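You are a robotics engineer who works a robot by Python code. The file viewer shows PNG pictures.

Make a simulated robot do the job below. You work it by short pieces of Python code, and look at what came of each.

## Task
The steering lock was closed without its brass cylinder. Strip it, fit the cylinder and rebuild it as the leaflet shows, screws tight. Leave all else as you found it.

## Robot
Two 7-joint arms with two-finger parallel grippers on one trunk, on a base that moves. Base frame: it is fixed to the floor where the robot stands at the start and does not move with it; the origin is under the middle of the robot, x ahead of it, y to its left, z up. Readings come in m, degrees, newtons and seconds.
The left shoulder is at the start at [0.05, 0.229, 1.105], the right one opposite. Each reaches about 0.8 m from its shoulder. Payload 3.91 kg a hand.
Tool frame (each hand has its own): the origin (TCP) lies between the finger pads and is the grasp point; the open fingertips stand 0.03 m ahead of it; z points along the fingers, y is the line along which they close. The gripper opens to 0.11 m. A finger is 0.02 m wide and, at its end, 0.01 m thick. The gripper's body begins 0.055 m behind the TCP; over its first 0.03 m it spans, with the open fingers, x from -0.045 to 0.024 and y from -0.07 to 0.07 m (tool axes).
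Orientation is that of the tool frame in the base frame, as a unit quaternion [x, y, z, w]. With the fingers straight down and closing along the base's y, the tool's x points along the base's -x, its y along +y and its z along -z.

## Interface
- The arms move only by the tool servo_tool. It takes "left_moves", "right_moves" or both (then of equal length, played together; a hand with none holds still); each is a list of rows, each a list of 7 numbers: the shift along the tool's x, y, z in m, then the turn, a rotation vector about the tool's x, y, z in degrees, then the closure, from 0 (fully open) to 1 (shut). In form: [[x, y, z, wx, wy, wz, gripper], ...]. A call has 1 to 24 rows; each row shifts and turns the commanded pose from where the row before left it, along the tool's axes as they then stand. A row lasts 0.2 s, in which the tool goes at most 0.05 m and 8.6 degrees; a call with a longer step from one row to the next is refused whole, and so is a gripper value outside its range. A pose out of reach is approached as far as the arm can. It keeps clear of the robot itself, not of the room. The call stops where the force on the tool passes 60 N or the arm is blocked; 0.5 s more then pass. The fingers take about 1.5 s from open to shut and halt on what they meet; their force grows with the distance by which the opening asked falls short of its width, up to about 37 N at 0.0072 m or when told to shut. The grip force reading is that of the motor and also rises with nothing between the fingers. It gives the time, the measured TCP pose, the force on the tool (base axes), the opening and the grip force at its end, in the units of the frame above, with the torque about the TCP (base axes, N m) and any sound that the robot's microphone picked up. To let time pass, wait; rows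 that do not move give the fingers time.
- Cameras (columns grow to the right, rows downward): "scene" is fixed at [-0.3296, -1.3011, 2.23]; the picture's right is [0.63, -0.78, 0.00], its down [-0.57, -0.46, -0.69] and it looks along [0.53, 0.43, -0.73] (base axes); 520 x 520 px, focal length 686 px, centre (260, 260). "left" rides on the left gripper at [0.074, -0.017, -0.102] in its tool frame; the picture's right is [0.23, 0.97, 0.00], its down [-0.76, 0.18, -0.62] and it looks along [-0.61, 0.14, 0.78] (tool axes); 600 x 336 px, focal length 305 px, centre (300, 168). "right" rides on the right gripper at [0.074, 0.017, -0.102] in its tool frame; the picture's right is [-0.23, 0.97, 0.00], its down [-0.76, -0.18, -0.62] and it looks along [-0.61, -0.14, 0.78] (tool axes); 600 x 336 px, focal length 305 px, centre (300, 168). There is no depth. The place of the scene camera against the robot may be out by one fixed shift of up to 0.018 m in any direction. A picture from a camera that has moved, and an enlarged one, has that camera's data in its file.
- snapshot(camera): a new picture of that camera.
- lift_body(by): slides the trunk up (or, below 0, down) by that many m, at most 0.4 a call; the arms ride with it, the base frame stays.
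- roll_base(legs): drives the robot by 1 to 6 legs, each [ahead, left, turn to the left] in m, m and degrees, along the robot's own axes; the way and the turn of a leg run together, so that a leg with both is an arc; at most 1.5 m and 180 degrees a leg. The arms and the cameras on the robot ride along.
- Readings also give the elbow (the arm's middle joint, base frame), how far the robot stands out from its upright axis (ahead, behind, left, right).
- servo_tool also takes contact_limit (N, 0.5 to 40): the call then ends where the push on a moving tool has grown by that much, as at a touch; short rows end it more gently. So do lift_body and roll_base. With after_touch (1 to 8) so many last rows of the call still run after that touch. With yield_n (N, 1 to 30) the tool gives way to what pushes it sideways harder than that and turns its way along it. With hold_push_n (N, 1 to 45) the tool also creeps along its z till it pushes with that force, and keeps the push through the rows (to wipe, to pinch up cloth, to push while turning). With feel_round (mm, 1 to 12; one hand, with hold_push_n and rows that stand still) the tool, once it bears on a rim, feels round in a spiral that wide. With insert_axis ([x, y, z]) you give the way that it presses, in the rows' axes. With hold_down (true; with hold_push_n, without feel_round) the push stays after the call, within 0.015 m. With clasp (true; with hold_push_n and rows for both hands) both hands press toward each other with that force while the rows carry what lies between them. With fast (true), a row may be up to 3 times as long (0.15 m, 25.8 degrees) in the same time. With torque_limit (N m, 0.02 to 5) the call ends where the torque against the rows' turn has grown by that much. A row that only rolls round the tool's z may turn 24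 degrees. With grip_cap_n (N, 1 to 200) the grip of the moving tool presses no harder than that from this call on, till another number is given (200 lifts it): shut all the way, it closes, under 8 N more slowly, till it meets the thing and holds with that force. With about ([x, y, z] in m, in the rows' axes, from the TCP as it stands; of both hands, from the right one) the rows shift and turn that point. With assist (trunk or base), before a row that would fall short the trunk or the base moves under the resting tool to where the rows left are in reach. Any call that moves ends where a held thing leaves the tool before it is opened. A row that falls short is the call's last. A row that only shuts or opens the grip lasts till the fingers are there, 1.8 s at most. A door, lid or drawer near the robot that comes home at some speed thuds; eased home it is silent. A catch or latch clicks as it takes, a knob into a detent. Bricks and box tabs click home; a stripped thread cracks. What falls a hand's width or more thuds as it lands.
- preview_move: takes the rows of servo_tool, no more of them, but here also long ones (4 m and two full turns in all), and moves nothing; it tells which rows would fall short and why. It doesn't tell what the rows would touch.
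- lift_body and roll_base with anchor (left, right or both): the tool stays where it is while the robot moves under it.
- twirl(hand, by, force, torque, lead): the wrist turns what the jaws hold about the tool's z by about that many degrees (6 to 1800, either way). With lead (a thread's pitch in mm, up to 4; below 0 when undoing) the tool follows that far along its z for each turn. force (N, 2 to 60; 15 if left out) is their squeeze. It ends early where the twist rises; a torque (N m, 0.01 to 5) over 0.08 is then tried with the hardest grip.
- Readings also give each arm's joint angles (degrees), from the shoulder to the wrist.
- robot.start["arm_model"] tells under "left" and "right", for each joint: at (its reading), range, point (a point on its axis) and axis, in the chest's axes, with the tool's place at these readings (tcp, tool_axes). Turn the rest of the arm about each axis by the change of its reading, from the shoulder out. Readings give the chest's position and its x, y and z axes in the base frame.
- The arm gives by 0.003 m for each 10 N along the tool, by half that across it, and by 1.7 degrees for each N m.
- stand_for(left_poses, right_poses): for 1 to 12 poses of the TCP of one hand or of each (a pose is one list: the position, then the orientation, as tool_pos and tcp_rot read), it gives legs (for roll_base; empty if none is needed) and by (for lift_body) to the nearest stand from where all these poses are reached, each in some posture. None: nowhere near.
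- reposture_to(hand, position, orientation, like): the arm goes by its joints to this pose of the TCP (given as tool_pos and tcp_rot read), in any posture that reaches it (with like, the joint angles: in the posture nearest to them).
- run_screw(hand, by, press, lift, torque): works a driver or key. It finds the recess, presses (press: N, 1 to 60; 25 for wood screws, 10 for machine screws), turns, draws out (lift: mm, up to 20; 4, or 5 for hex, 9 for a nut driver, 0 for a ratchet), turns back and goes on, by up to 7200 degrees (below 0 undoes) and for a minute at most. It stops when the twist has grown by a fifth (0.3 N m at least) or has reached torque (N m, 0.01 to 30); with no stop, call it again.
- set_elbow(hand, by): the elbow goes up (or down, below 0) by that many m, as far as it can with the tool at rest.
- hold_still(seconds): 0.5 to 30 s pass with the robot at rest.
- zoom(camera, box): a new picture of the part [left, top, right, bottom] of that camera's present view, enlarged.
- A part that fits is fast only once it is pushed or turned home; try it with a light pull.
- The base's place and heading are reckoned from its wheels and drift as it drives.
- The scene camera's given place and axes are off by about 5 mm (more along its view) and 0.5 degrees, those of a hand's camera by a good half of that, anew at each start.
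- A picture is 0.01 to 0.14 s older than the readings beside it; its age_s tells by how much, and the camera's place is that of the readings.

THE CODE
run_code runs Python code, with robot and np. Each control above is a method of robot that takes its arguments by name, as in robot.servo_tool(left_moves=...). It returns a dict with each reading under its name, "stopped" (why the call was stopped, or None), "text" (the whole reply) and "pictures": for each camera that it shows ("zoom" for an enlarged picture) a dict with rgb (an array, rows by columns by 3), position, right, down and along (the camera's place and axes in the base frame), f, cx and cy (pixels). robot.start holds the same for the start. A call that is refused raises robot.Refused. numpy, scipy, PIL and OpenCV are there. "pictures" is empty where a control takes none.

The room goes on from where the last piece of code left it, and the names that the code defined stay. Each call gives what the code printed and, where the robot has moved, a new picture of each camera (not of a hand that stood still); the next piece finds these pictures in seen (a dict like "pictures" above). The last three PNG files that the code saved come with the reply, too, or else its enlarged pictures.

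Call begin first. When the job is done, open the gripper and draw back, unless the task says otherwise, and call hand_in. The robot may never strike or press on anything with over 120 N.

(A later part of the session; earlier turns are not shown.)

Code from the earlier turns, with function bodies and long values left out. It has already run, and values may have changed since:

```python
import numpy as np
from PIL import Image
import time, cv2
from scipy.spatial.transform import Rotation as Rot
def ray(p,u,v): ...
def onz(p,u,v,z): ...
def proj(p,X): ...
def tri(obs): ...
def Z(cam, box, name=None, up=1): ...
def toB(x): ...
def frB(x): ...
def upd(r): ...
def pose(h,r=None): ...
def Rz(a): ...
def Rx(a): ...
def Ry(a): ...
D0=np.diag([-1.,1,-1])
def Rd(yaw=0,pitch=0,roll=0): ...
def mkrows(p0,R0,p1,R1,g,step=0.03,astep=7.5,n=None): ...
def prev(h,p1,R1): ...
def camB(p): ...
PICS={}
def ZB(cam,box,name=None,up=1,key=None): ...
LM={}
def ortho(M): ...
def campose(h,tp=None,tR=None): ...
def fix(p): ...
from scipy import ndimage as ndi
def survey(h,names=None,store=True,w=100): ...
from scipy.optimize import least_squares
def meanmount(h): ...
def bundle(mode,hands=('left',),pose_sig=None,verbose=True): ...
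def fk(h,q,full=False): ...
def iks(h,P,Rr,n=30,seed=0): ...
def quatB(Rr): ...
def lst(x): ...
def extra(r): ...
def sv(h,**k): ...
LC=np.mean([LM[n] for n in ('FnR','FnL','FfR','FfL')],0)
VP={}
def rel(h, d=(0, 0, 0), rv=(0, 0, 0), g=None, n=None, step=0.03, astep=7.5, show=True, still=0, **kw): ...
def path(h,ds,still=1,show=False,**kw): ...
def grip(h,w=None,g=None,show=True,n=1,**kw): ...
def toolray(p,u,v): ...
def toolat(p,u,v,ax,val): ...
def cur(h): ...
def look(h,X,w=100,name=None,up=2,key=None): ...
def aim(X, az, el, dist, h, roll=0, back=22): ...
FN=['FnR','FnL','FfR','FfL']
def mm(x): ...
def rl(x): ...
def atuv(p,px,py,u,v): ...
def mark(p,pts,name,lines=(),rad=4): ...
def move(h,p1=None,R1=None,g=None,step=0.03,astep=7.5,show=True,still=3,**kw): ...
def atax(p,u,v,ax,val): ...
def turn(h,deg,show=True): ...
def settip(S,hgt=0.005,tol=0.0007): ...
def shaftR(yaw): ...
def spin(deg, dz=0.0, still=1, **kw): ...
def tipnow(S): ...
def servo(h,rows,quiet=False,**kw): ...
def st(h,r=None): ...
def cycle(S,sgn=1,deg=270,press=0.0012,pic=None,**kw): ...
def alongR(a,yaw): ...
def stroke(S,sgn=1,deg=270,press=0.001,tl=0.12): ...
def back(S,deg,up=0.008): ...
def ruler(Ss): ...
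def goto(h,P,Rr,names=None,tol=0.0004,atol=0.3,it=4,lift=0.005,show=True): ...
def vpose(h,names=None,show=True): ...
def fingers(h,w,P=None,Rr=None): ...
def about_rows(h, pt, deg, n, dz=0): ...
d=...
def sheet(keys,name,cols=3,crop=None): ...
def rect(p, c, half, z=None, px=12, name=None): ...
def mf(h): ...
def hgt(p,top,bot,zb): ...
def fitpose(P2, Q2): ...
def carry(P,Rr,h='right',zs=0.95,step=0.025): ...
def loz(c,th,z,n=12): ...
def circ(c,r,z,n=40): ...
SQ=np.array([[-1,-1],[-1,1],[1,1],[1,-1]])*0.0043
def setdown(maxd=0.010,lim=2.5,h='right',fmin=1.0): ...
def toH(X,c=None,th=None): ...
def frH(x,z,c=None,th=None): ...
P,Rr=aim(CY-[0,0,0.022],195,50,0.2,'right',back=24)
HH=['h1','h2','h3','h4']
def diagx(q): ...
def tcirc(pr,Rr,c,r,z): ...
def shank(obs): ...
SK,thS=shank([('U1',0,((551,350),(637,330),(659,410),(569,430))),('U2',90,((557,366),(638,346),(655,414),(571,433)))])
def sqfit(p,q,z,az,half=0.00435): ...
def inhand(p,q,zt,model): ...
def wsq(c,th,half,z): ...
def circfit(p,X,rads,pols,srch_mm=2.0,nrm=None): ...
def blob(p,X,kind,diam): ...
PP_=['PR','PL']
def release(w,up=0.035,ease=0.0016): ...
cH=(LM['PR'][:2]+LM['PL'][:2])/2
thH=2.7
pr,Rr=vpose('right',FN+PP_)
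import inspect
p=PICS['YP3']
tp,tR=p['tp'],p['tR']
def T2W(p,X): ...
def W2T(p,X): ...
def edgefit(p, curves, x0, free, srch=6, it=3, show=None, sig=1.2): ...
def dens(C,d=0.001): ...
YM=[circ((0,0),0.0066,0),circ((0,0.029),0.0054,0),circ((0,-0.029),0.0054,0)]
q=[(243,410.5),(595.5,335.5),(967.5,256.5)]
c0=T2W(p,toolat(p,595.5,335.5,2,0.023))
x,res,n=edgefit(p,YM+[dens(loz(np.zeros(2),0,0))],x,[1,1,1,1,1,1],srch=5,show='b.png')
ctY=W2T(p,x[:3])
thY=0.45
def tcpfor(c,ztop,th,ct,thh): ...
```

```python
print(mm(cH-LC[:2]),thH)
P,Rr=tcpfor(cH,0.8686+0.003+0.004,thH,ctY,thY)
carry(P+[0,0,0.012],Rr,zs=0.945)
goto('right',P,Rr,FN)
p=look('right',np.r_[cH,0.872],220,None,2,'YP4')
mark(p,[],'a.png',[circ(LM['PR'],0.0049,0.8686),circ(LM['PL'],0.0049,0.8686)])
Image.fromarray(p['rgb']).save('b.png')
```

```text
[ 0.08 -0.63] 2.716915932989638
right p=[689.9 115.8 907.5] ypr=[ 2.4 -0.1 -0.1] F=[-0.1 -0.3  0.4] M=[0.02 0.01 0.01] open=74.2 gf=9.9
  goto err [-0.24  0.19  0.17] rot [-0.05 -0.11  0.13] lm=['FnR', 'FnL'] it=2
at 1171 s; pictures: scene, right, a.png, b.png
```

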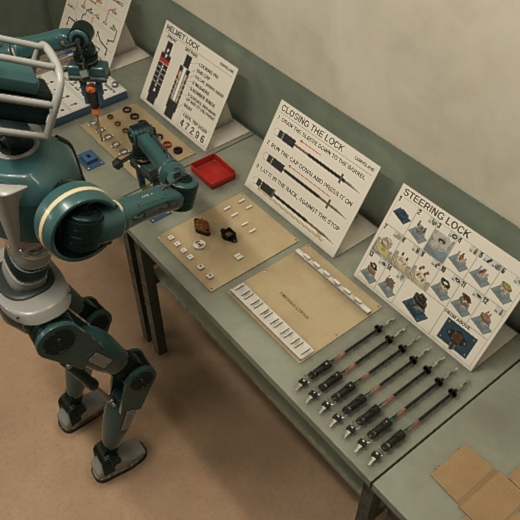

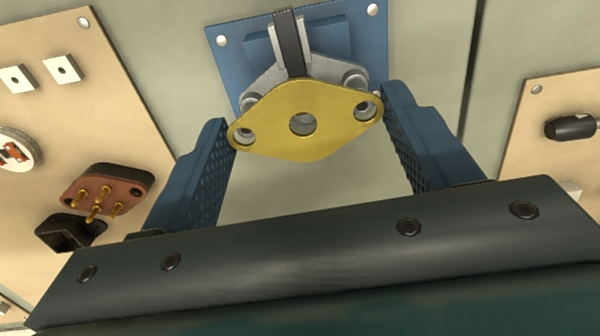

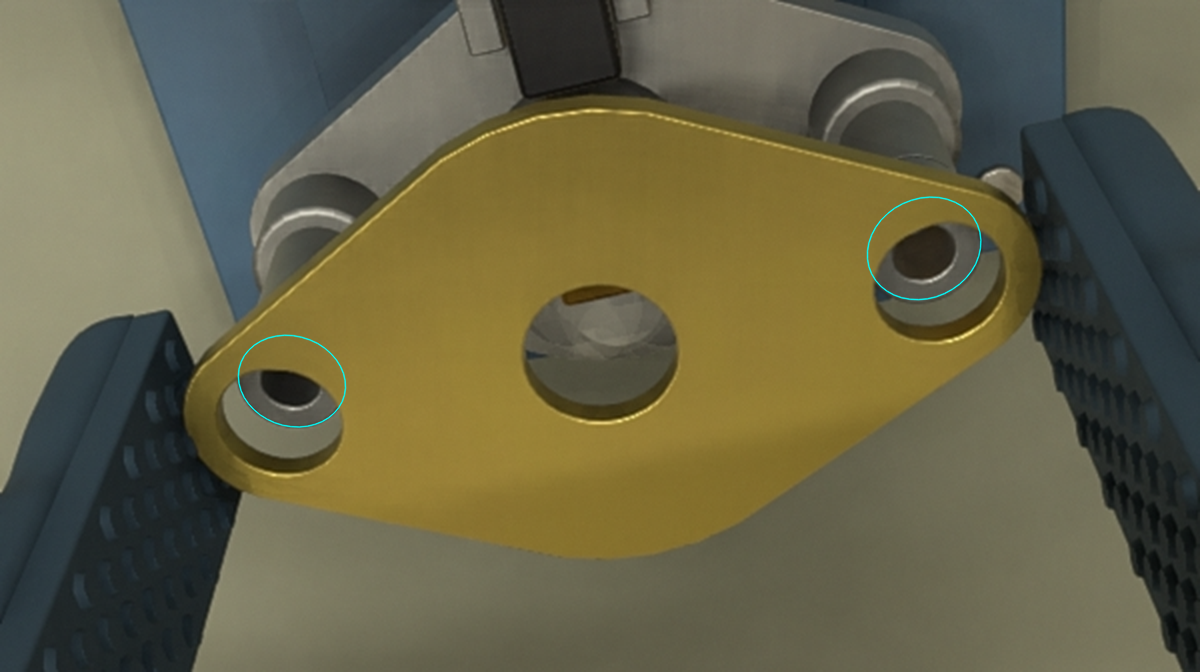

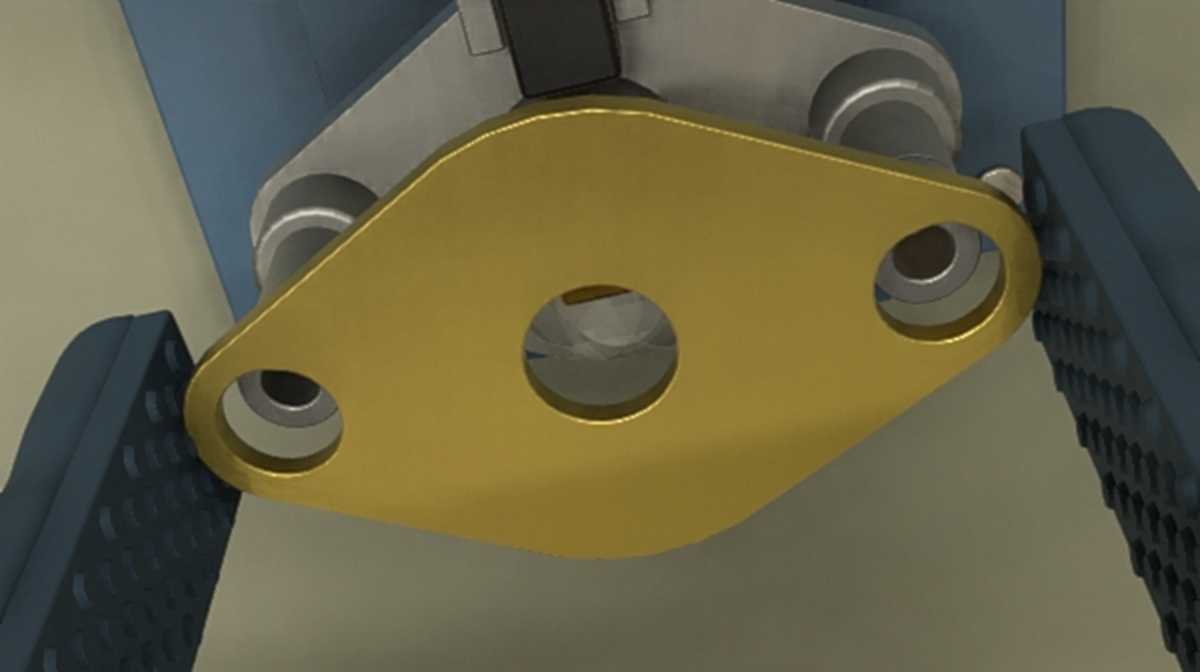

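```python
rel('right',(0.0003,-0.0002,-0.0085),step=0.0015,contact_limit=2.5,still=3)
print(mf('right'))
vpose('right',FN)
p=look('right',np.r_[cH,0.868],220,None,2,'YP5')
Image.fromarray(p['rgb']).save('b.png')
```

```text
> stopped in row 5 (right hand): touch
right p=[687.3 115.  892.3] ypr=[ 2.3 -0.1 -0.1] F=[ 0.   0.3 -0.5] M=[0.01 0.   0.  ] open=74.2 gf=9.7 STOP
[ 0.   0.3 -0.5]
  vis right p=[688.14 115.79 892.33] ypr=[ 2.36 -0.12 -0.12] n=['FnR', 'FnL'] res=0.00 corr=[0.8 0.4 0.2]
at 1172 s; pictures: scene, right, b.png
```

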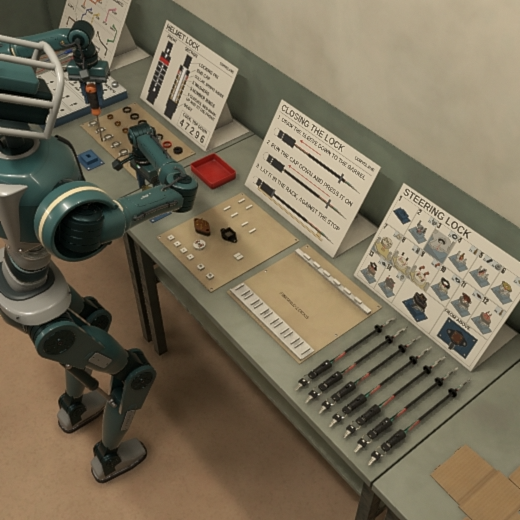

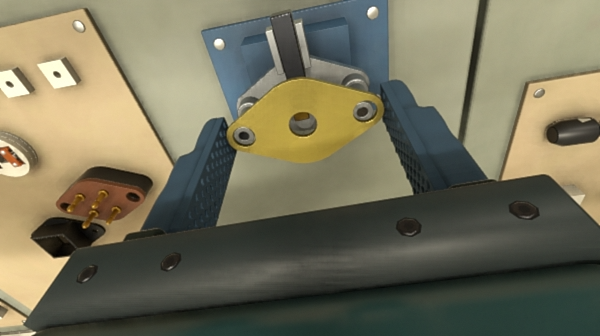

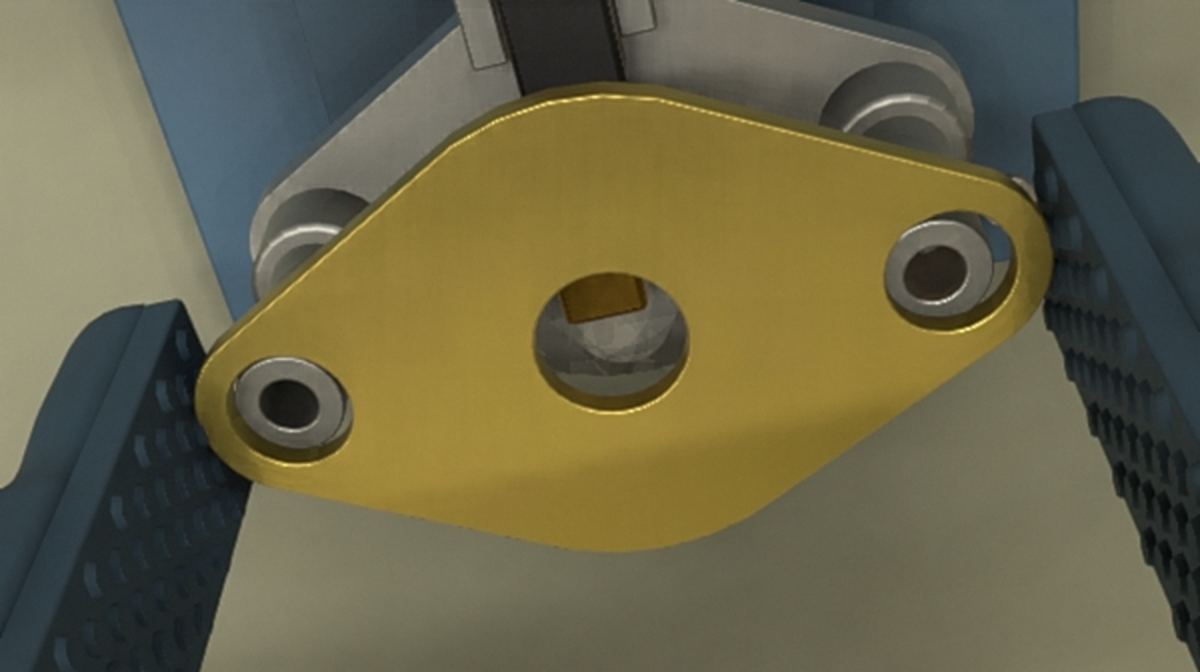

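```python
P,Rr=tcpfor(cH,0.8686+0.003+0.0015,thH,ctY,thY);print(mm(P))
goto('right',P,Rr,FN,tol=0.00035,lift=0.003,it=5)
p=look('right',np.r_[cH,0.868],220,None,2,'YP5')
Image.fromarray(p['rgb']).save('a.png')
rel('right',(0,0,-0.005),step=0.0015,contact_limit=2.5,still=3)
print(mf('right'))
vpose('right',FN)
p=look('right',np.r_[cH,0.868],220,None,2,'YP6')
Image.fromarray(p['rgb']).save('b.png')
```

```text
[689.02 114.76 894.13]
  goto err [0.03 0.22 0.46] rot [-0.09 -0.11  0.1 ] lm=['FnR', 'FnL'] it=2
right p=[689.9 114.4 888.6] ypr=[ 2.3 -0.1 -0.1] F=[ 0.3 -1.4  0.5] M=[-0.02  0.03  0.01] open=74.2 gf=9.4
[-0.1 -0.1 -0.7]
  vis right p=[689.17 115.04 889.18] ypr=[ 2.35 -0.13 -0.11] n=['FnR', 'FnL'] res=0.00 corr=[ 0.   0.4 -0.1]
at 1176 s; pictures: scene, right, a.png, b.png
```

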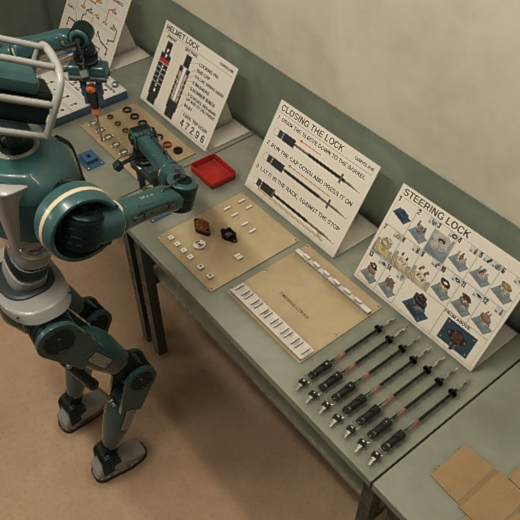

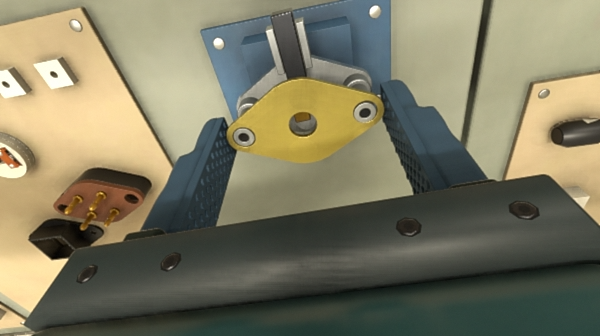

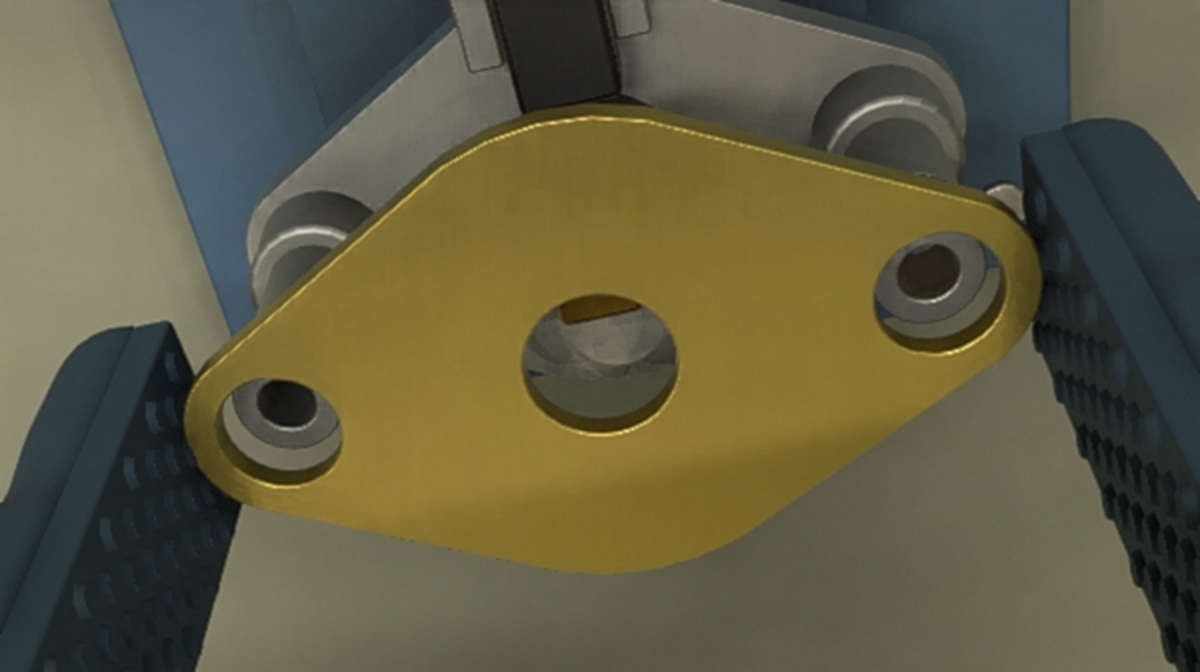

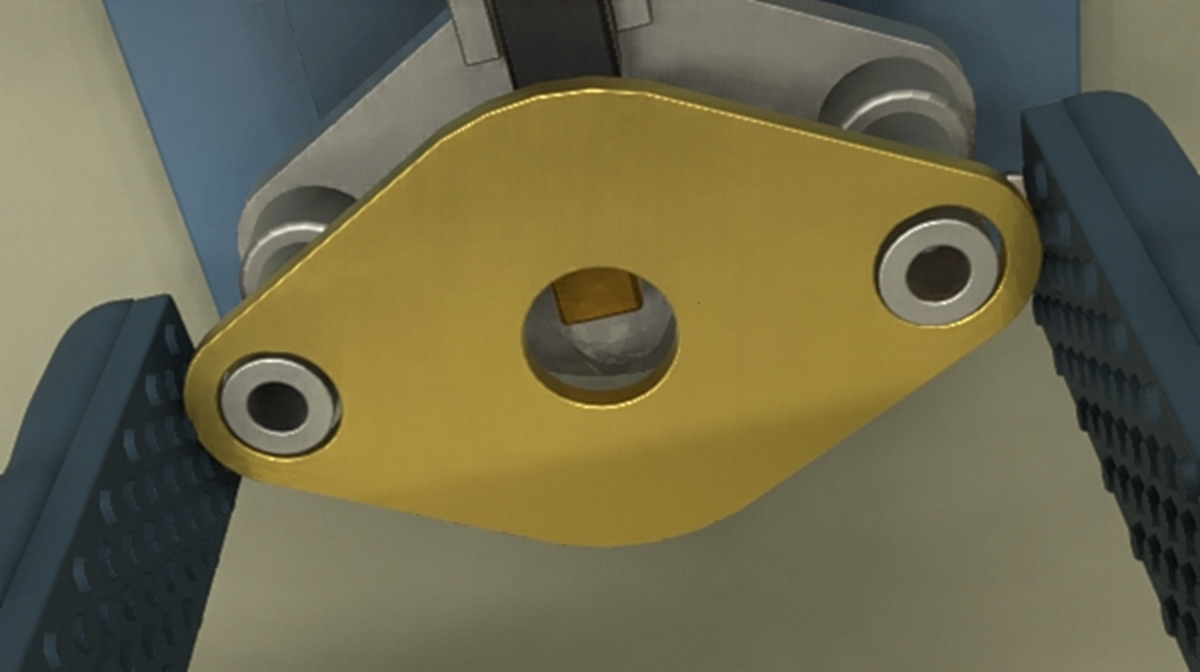

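```python
rel('right',(0,0,-0.015),step=0.0015,contact_limit=3,still=3)
print(mf('right'))
vpose('right',FN)
p=look('right',np.r_[cH,0.855],220,None,2,'YP6')
Image.fromarray(p['rgb']).save('b.png')
```

```text
right p=[689.  113.6 873.6] ypr=[ 2.3 -0.1 -0.1] F=[-0.2 -0.9 -0.8] M=[-0.03 -0.06  0.04] open=74.2 gf=9.9
[ 0.  -0.2 -0.7]
  vis right p=[689.47 114.64 874.52] ypr=[ 2.35 -0.1  -0.12] n=['FnR', 'FnL'] res=0.01 corr=[0.2 0.3 0.4]
at 1179 s; pictures: scene, right, b.png
```

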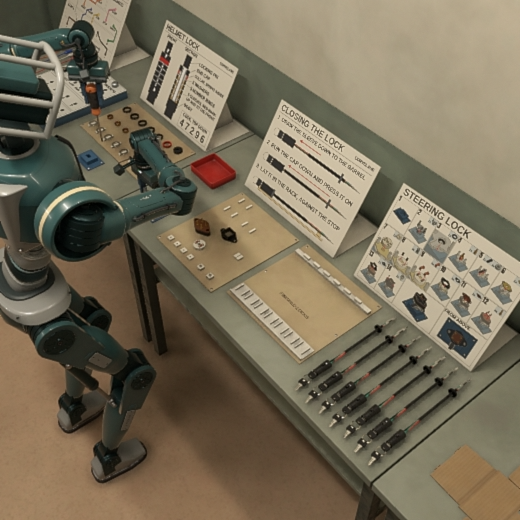

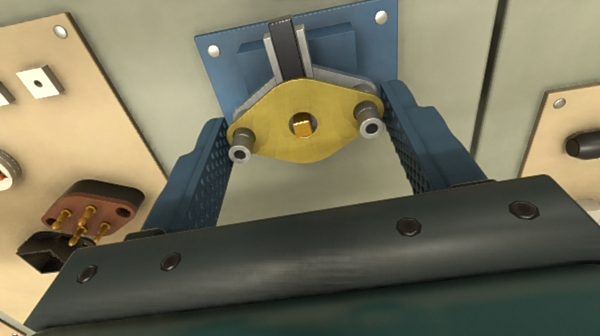

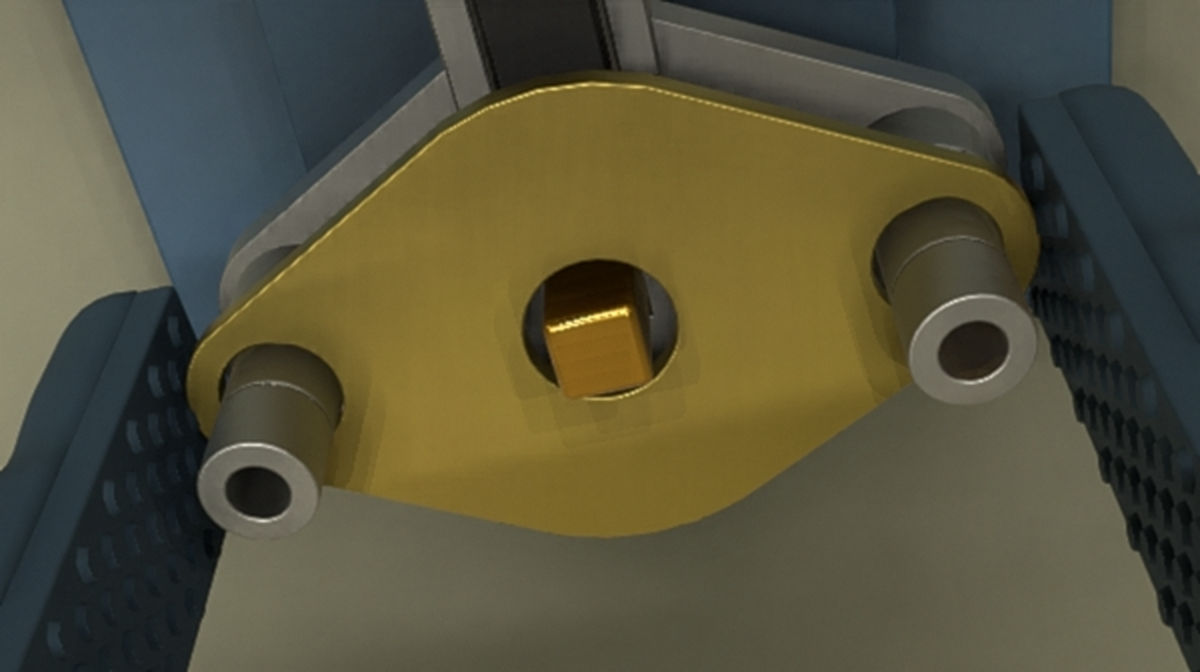

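```python
setdown(0.005)
vpose('right',FN)
rel('right',(0,0,0.0008),still=2,show=False)
grip('right',0.086,n=3)
rel('right',(0,0,0.045),step=0.005,still=2,show=False)
move('right',[0.7025,0.114,0.925],Rd(2,15))
vpose('right',FN)
p=look('right',np.r_[cH,0.855],200,None,2,'YP7')
def posts(p,upd_=True):
    out={}
    for n in ('PR','PL'):
        uv,s=circfit(p,LM[n],[0.00268,0.0049],[1,0]);out[n]=onz(p,*uv,0.8686);print(n,mm(out[n]-LM[n]),round(s,2))
    if upd_: LM.update(out)
    c=(out['PR']+out['PL'])[:2]/2;d=out['PL']-out['PR'];th=np.degrees(np.arctan2(-d[0],d[1]));print('cH',mm(c-LC[:2]),round(th,2),'span',mm(np.linalg.norm(d)));return c,th
cH,thH=posts(p)
x,res,n=edgefit(p,[circ((0,0),0.0066,0),dens(loz(np.zeros(2),0,0))],np.r_[cH,0.8503,thH,0,0],[1,1,1,1,0,0],show='a.png');print(mm(x[:3]-[*cH,0]),x[3:].round(2),res,n)
Image.fromarray(p['rgb']).save('b.png')
```

```text
touch right p=[689.6 114.  870.5] ypr=[ 2.3 -0.1  0. ] F=[-0.4 -0.8  1.8] M=[-0.01 -0.02  0.02] open=74.2 gf=10.1 [-0.3 -0.4  2.1]
  vis right p=[689.42 114.78 870.32] ypr=[ 2.37 -0.09  0.02] n=['FnR', 'FnL'] res=0.01 corr=[-0.3  0.8 -0.2]
right p=[689.6 114.  870.5] ypr=[ 2.3 -0.1 -0.1] F=[ 0.1  0.2 -0.1] M=[ 0.   -0.02 -0.04] open=86.4 gf=0.0
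right p=[701.3 113.7 926.3] ypr=[ 2.2 15.4  0.1] F=[ 0.1 -0.6  0.3] M=[ 0.01 -0.02  0.  ] open=86.4 gf=0.1
  vis right p=[701.37 113.88 925.87] ypr=[ 2.15 15.29  0.14] n=['FnL', 'FfR', 'FfL'] res=0.01 corr=[ 0.3  0.1 -0.8]
PR [-0.04  0.01  0.  ] 0.93
PL [-0.   -0.02  0.  ] 0.95
cH [ 0.05 -0.63] 2.68 span 57.99
[ -0.     0.07 850.57] [2.67 0.   0.  ] 0.2272639678525843 184
at 1189 s; pictures: scene, right, a.png, b.png
```

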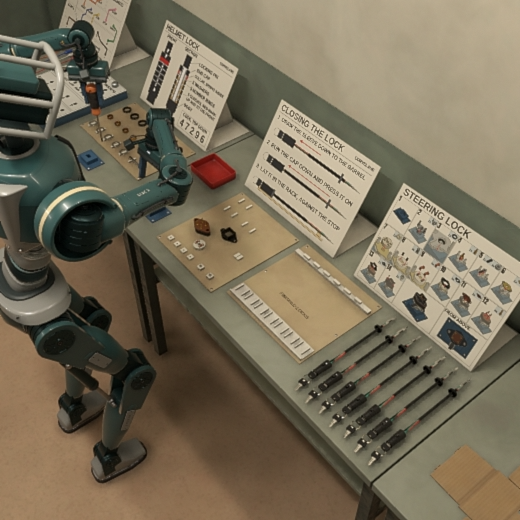

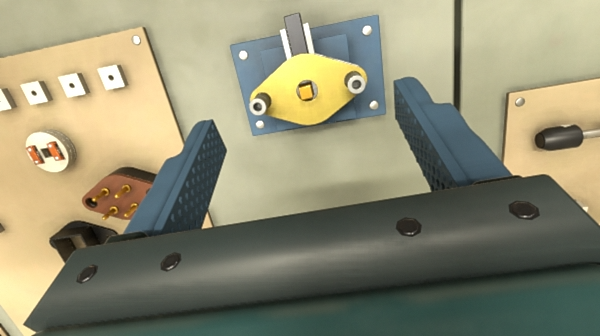

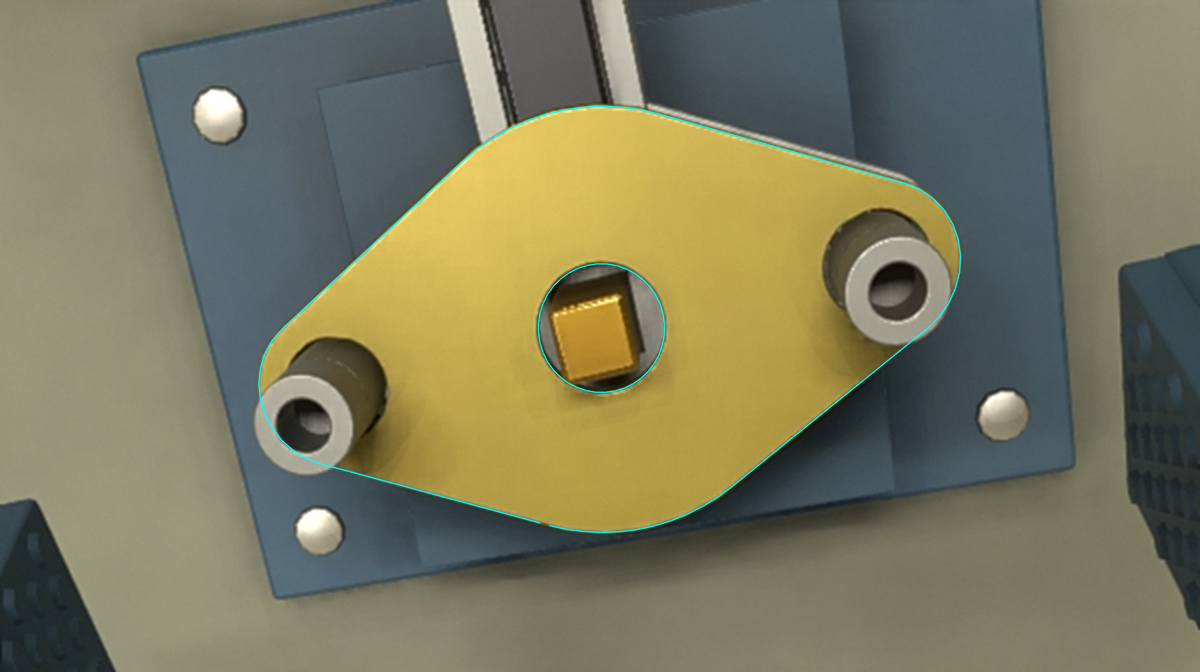

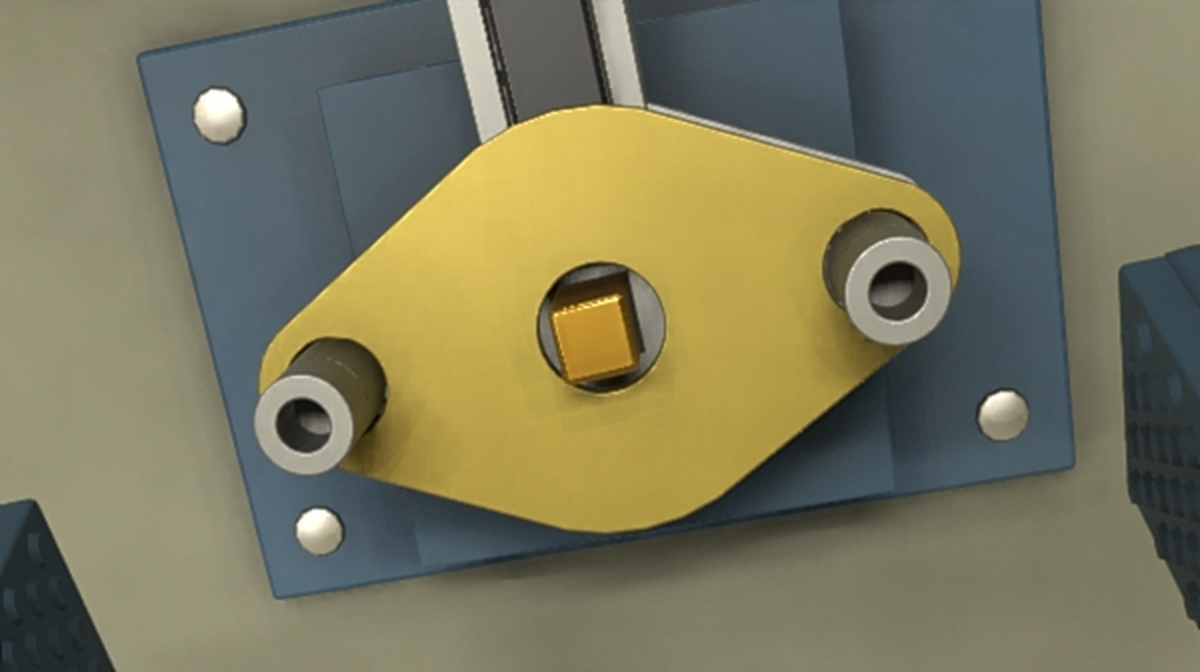

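```python
p=PICS['YP7']
mark(p,[],'a.png',[wsq(SK,thS,0.0038,0.8581)] if len(inspect.signature(wsq).parameters)==4 else [])
grip('right',0.046,n=2,grip_cap_n=200)
carry([0.7065,-0.1147,0.872],Rd(90),zs=0.93)
vpose('right',HH)
p=look('right',np.array([0.7065,-0.1147,0.813]),150,None,2,'RO1')
mark(p,[],'b.png',[circ((0.7065,-0.1147),0.0179,0.813)])
```

```text
right p=[701.4 113.7 926.2] ypr=[ 2.2 15.4  0.1] F=[ 0.  -0.6  0.1] M=[-0.05 -0.    0.05] open=46.1 gf=0.0
right p=[ 706.1 -115.1  871.5] ypr=[90.2  0.2 -0.1] F=[ 0.1  0.  -0.5] M=[ 0.01 -0.02 -0.01] open=46.1 gf=0.0
  vis right p=[ 706.11 -114.49  871.9 ] ypr=[90.13  0.26 -0.06] n=['h1', 'h2'] res=0.01 corr=[0.1 0.5 0.3]
at 1196 s; pictures: scene, right, a.png, b.png
```

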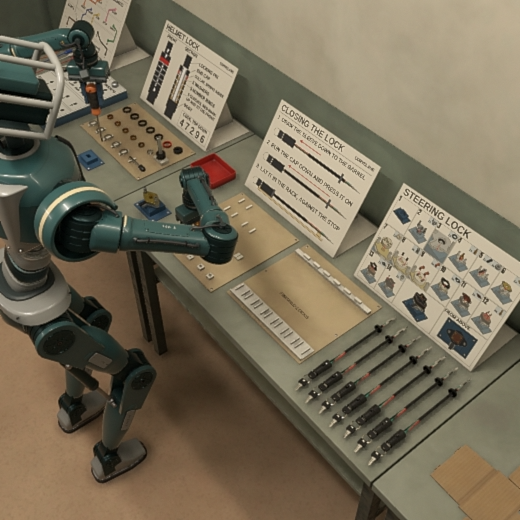

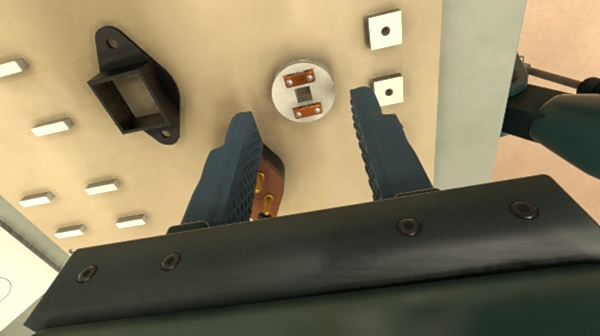

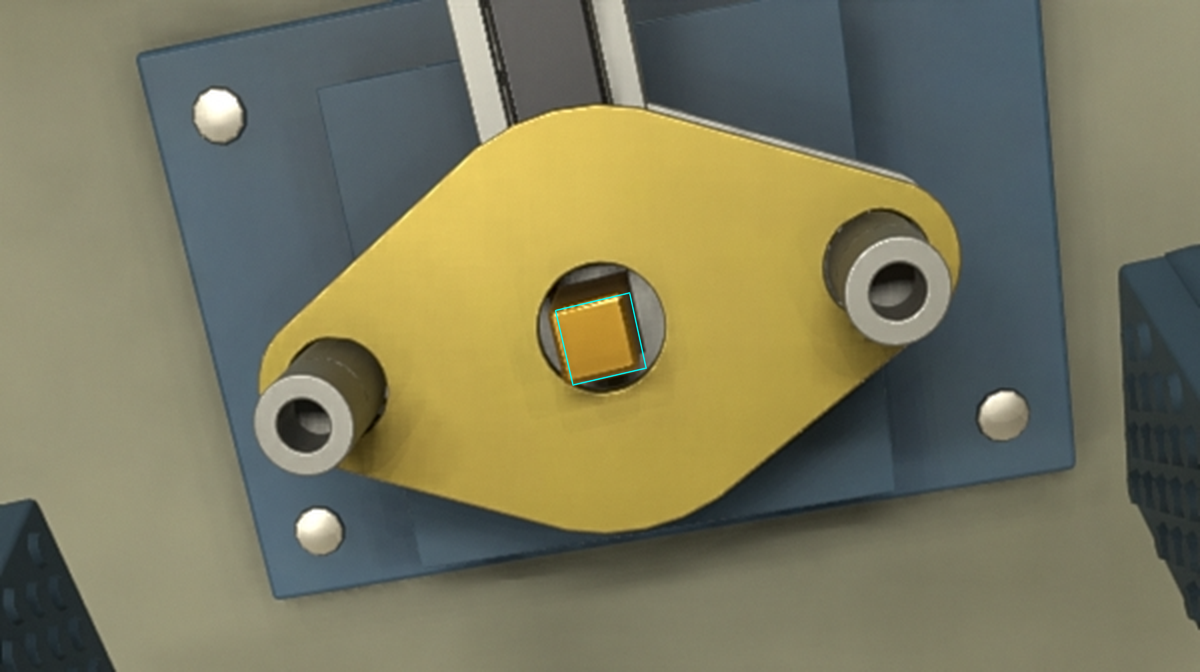

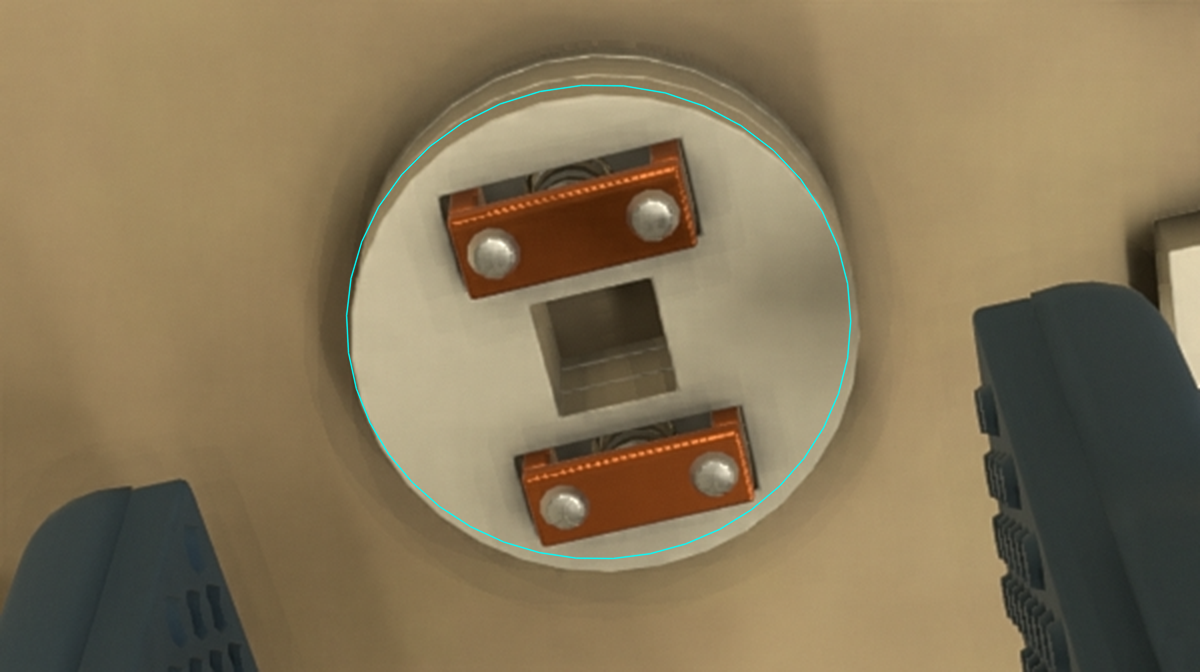

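```python
def sqm(h): return dens(np.c_[np.vstack([SQ,SQ[:1]])/0.0043*h,np.zeros(5)],0.0005)
p=PICS['YP7']
c,th=sqfit(p,[(551,311),(622,294),(638,368),(567,385)],0.8581,0,0.0038);print(mm(c-LC[:2]))
SK=np.r_[c,0.8581];thS=th
p=PICS['RO1']
RM=[circ((0,0),0.0179,0,90),sqm(0.00435)]
x,res,n=edgefit(p,RM,[0.7061,-0.1139,0.813,2,0,0],[1,1,0,1,0,0],srch=8);print(mm(x[:3]),x[3:].round(2),res,n)
x,res,n=edgefit(p,RM,x,[1,1,1,1,0,0],srch=5,show='a.png');print(mm(x[:3]),x[3:].round(2),res,n)
xR=x.copy()
goto('right',[xR[0],xR[1],0.8475],Rd(90),HH,tol=0.0006)
rel('right',(0,0,0.8367-cur('right')[0][2]),step=0.003,contact_limit=4,still=2)
vpose('right',HH)
p=look('right',xR[:3],200,None,2,'RO2');Image.fromarray(p['rgb']).save('b.png')
```

```text
sq [687.68 114.27] 2.84 res 0.19 side 7.29
[-0.16 -0.95]
[ 706.26 -113.77  813.  ] [1.27 0.   0.  ] 1.4143370843659535 158
[ 706.11 -114.42  814.51] [1.15 0.   0.  ] 0.4275558427030285 159
  goto err [-0.02 -0.79  0.  ] rot [0.49 0.06 0.17] lm=['h1'] it=3
right p=[ 705.5 -114.9  836.7] ypr=[90.2 -0.5 -0.1] F=[-0.2 -0.2  0.1] M=[0.03 0.01 0.02] open=46.1 gf=0.1
  vis right p=[ 703.39 -110.83  825.55] ypr=[89.68 -0.32 -0.03] n=['h1', 'h4'] res=0.04 corr=[ -2.1   4.  -10.8]
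at 1203 s; pictures: scene, right, a.png, b.png
```

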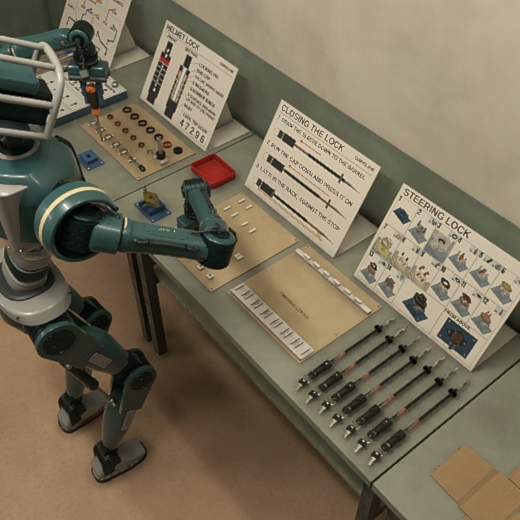

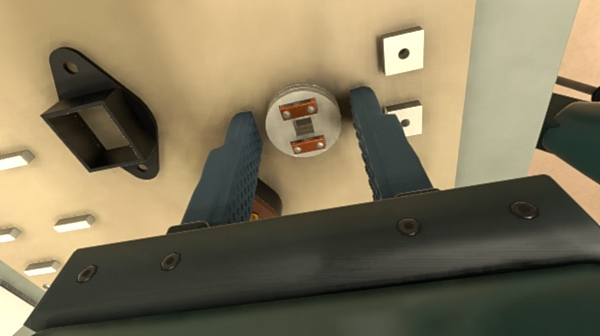

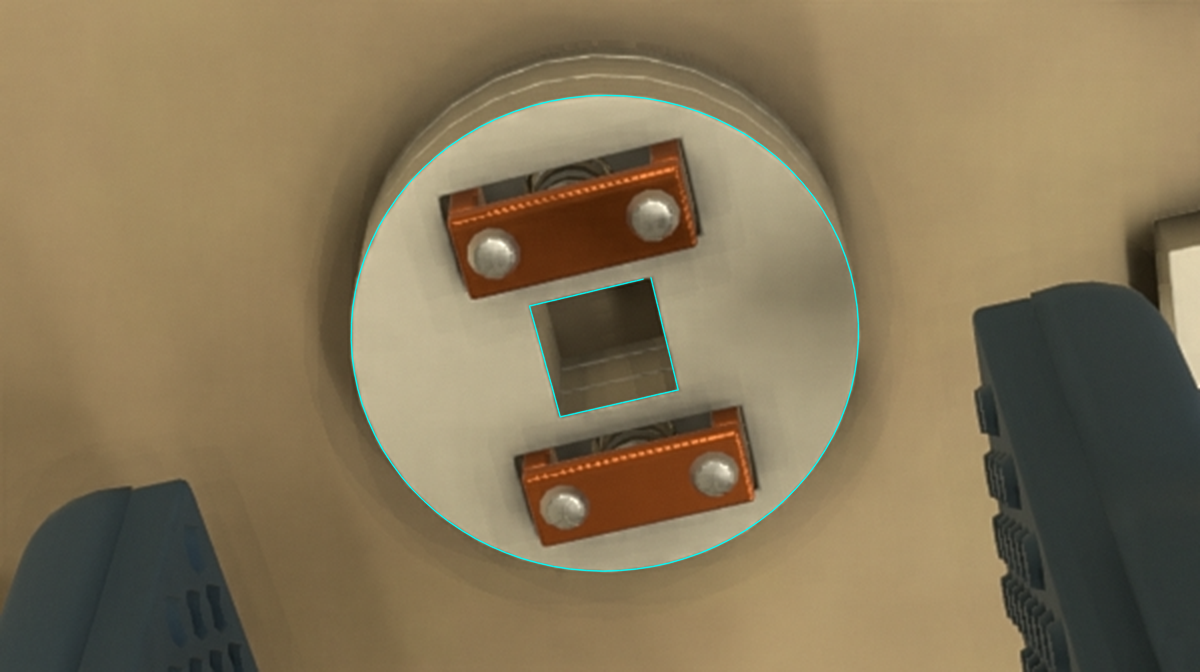

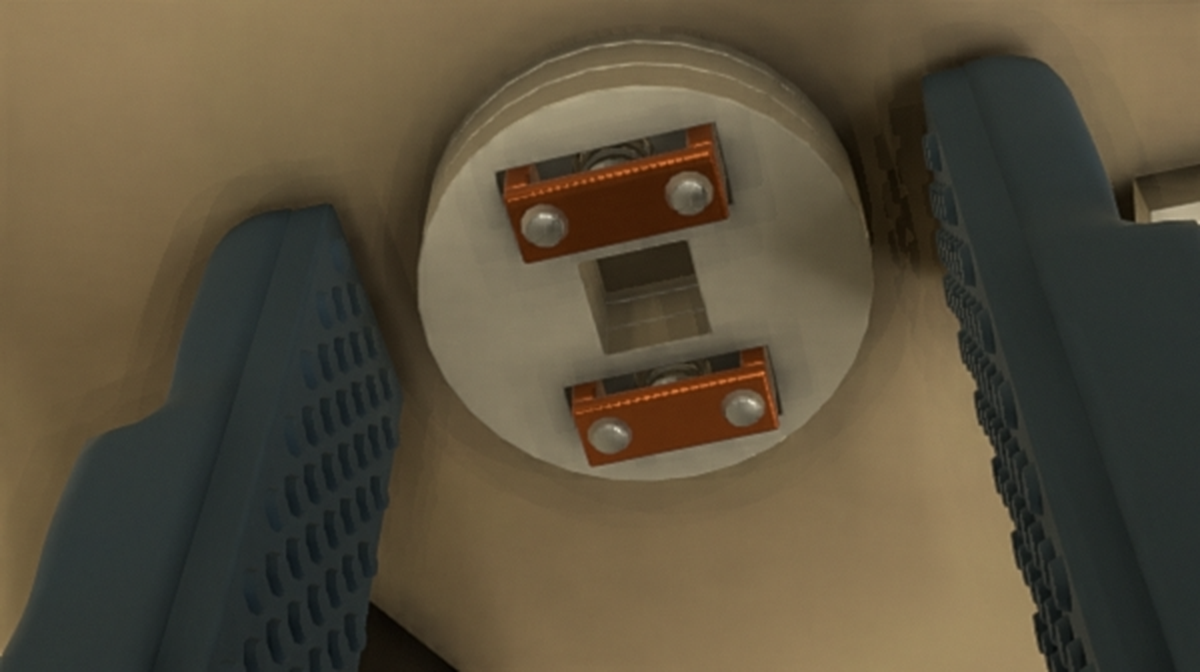

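```python
VP.pop('right',None)
p=look('right',xR[:3],200,None,2,'RO2')
x,res,n=edgefit(p,RM,xR,[1,1,1,1,0,0],srch=10,it=4);print(mm(W2T(p,x[:3])),x[3:].round(2),res,n)
grip('right',g=1,n=3,grip_cap_n=10)
rel('right',(0,0,0.025),step=0.004,still=3)
p=look('right',pose('right')[0]+[0,0,-0.023],150,None,2,'RO3')
x,res,n=edgefit(p,RM,np.r_[T2W(p,[0,0,0.0228]),1.2,0,0],[1,1,0,1,0,0],srch=14,it=4)
x,res,n=edgefit(p,RM,x,[1,1,1,1,1,1],srch=6,show='a.png');print(mm(W2T(p,x[:3])),x[3:].round(2),res,n, Rot.from_matrix(p['tR']@D0).as_euler('ZYX',degrees=True).round(2))
```

```text
[-0.   -0.21 21.51] [1.35 0.   0.  ] 0.39530300174709415 159
right p=[ 705.6 -114.9  836.6] ypr=[90.2 -0.5 -0.1] F=[ 0.3 -1.   0.5] M=[ 0.   -0.02  0.02] open=35.7 gf=11.0
right p=[ 706.4 -115.5  860.9] ypr=[90.2 -0.5 -0.1] F=[-0.2  0.2 -0.3] M=[-0.01  0.02 -0.01] open=35.7 gf=10.6
[-0.18 -0.03 21.78] [1.75 0.04 0.39] 0.5204294796812289 158 [90.21 -0.5  -0.11]
at 1206 s; pictures: scene, right, a.png
```

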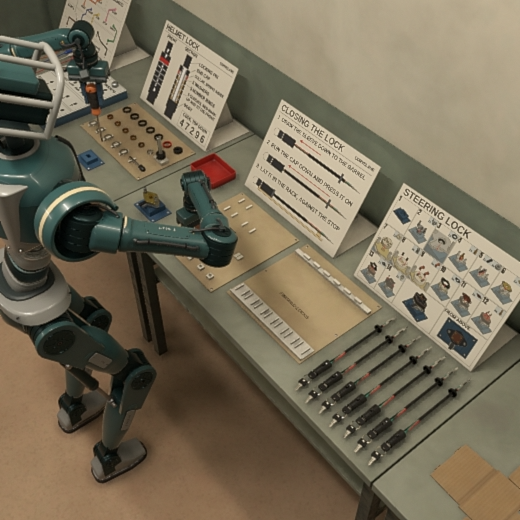

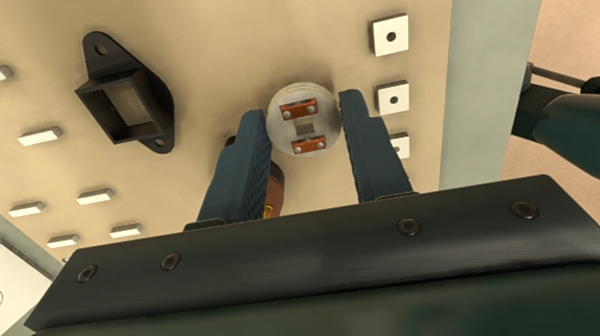

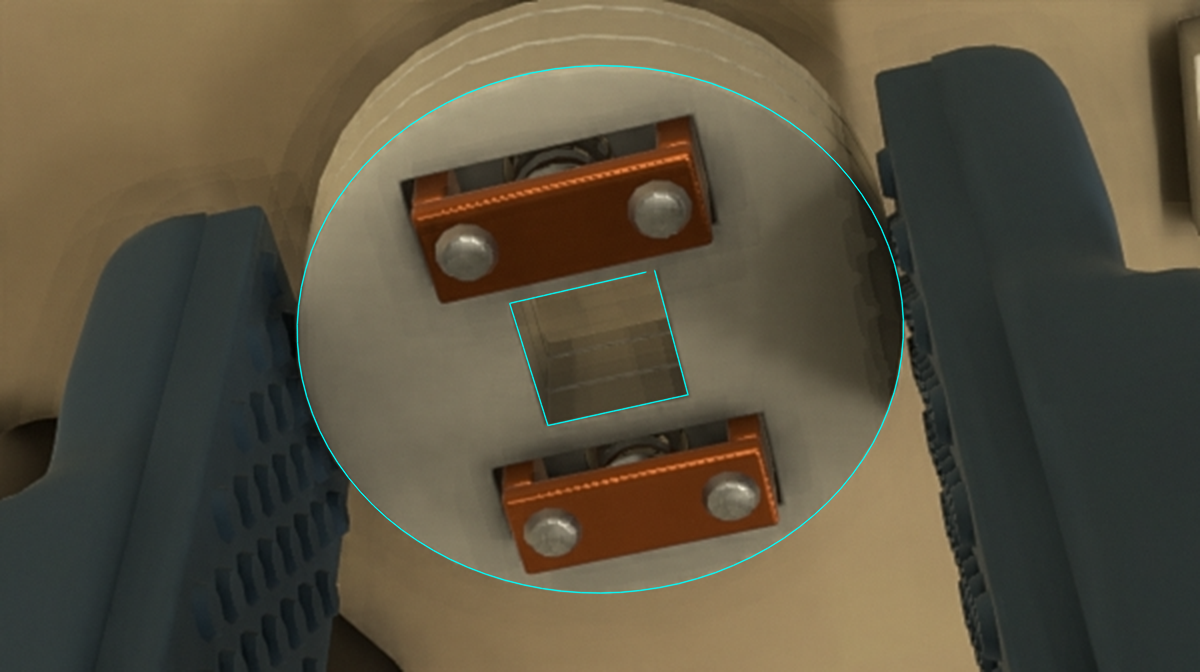

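```python
p=PICS['RO3']
RM=[circ((0,0),0.018,0,90),sqm(0.0044)]
x,res,n=edgefit(p,RM,x,[1,1,1,1,0,0],srch=6);ctR=W2T(p,x[:3]);print(mm(ctR),x[3:].round(2),res)
print('bottom edge',mm(toolat(p,600,-1,0,ctR[0]+0.018)),mm(toolat(p,600,66,0,ctR[0]+0.018)))
thR=x[3]-90.21
P,Rr=tcpfor(SK[:2],0.8581+0.003+(0.0331-ctR[2]),thS,ctR,thR);print(mm(P))
carry(P+[0,0,0.015],Rr,zs=0.94)
goto('right',P,Rr,PP_,tol=0.00035,lift=0.003,it=5)
p=look('right',np.r_[cH,0.865],260,None,2,'RO4')
mark(p,[],'a.png',[circ(LM['PR'],0.0049,0.8686),circ(LM['PL'],0.0049,0.8686),wsq(SK,thS,0.0038,0.8581),loz(cH,thH,0.8505)])
p=look('right',np.r_[cH,0.865],100,None,2,'RO4z');Image.fromarray(p['rgb']).save('b.png')
```

```text
[-0.57 -0.11 22.47] [1.72 0.04 0.39] 0.48606507577293945
bottom edge [17.43  3.99 30.45] [17.43  3.9  21.39]
[687.58 113.69 894.2 ]
right p=[689.1 113.8 909.6] ypr=[91.6  0.2  0.1] F=[ 0.6 -0.6 -0.5] M=[ 0.03 -0.    0.  ] open=35.7 gf=10.8
  goto err [-0.75 -0.34 -0.08] rot [ 0.05 -0.27  0.24] lm=['PR', 'PL'] it=4
at 1218 s; pictures: scene, right, a.png, b.png
```

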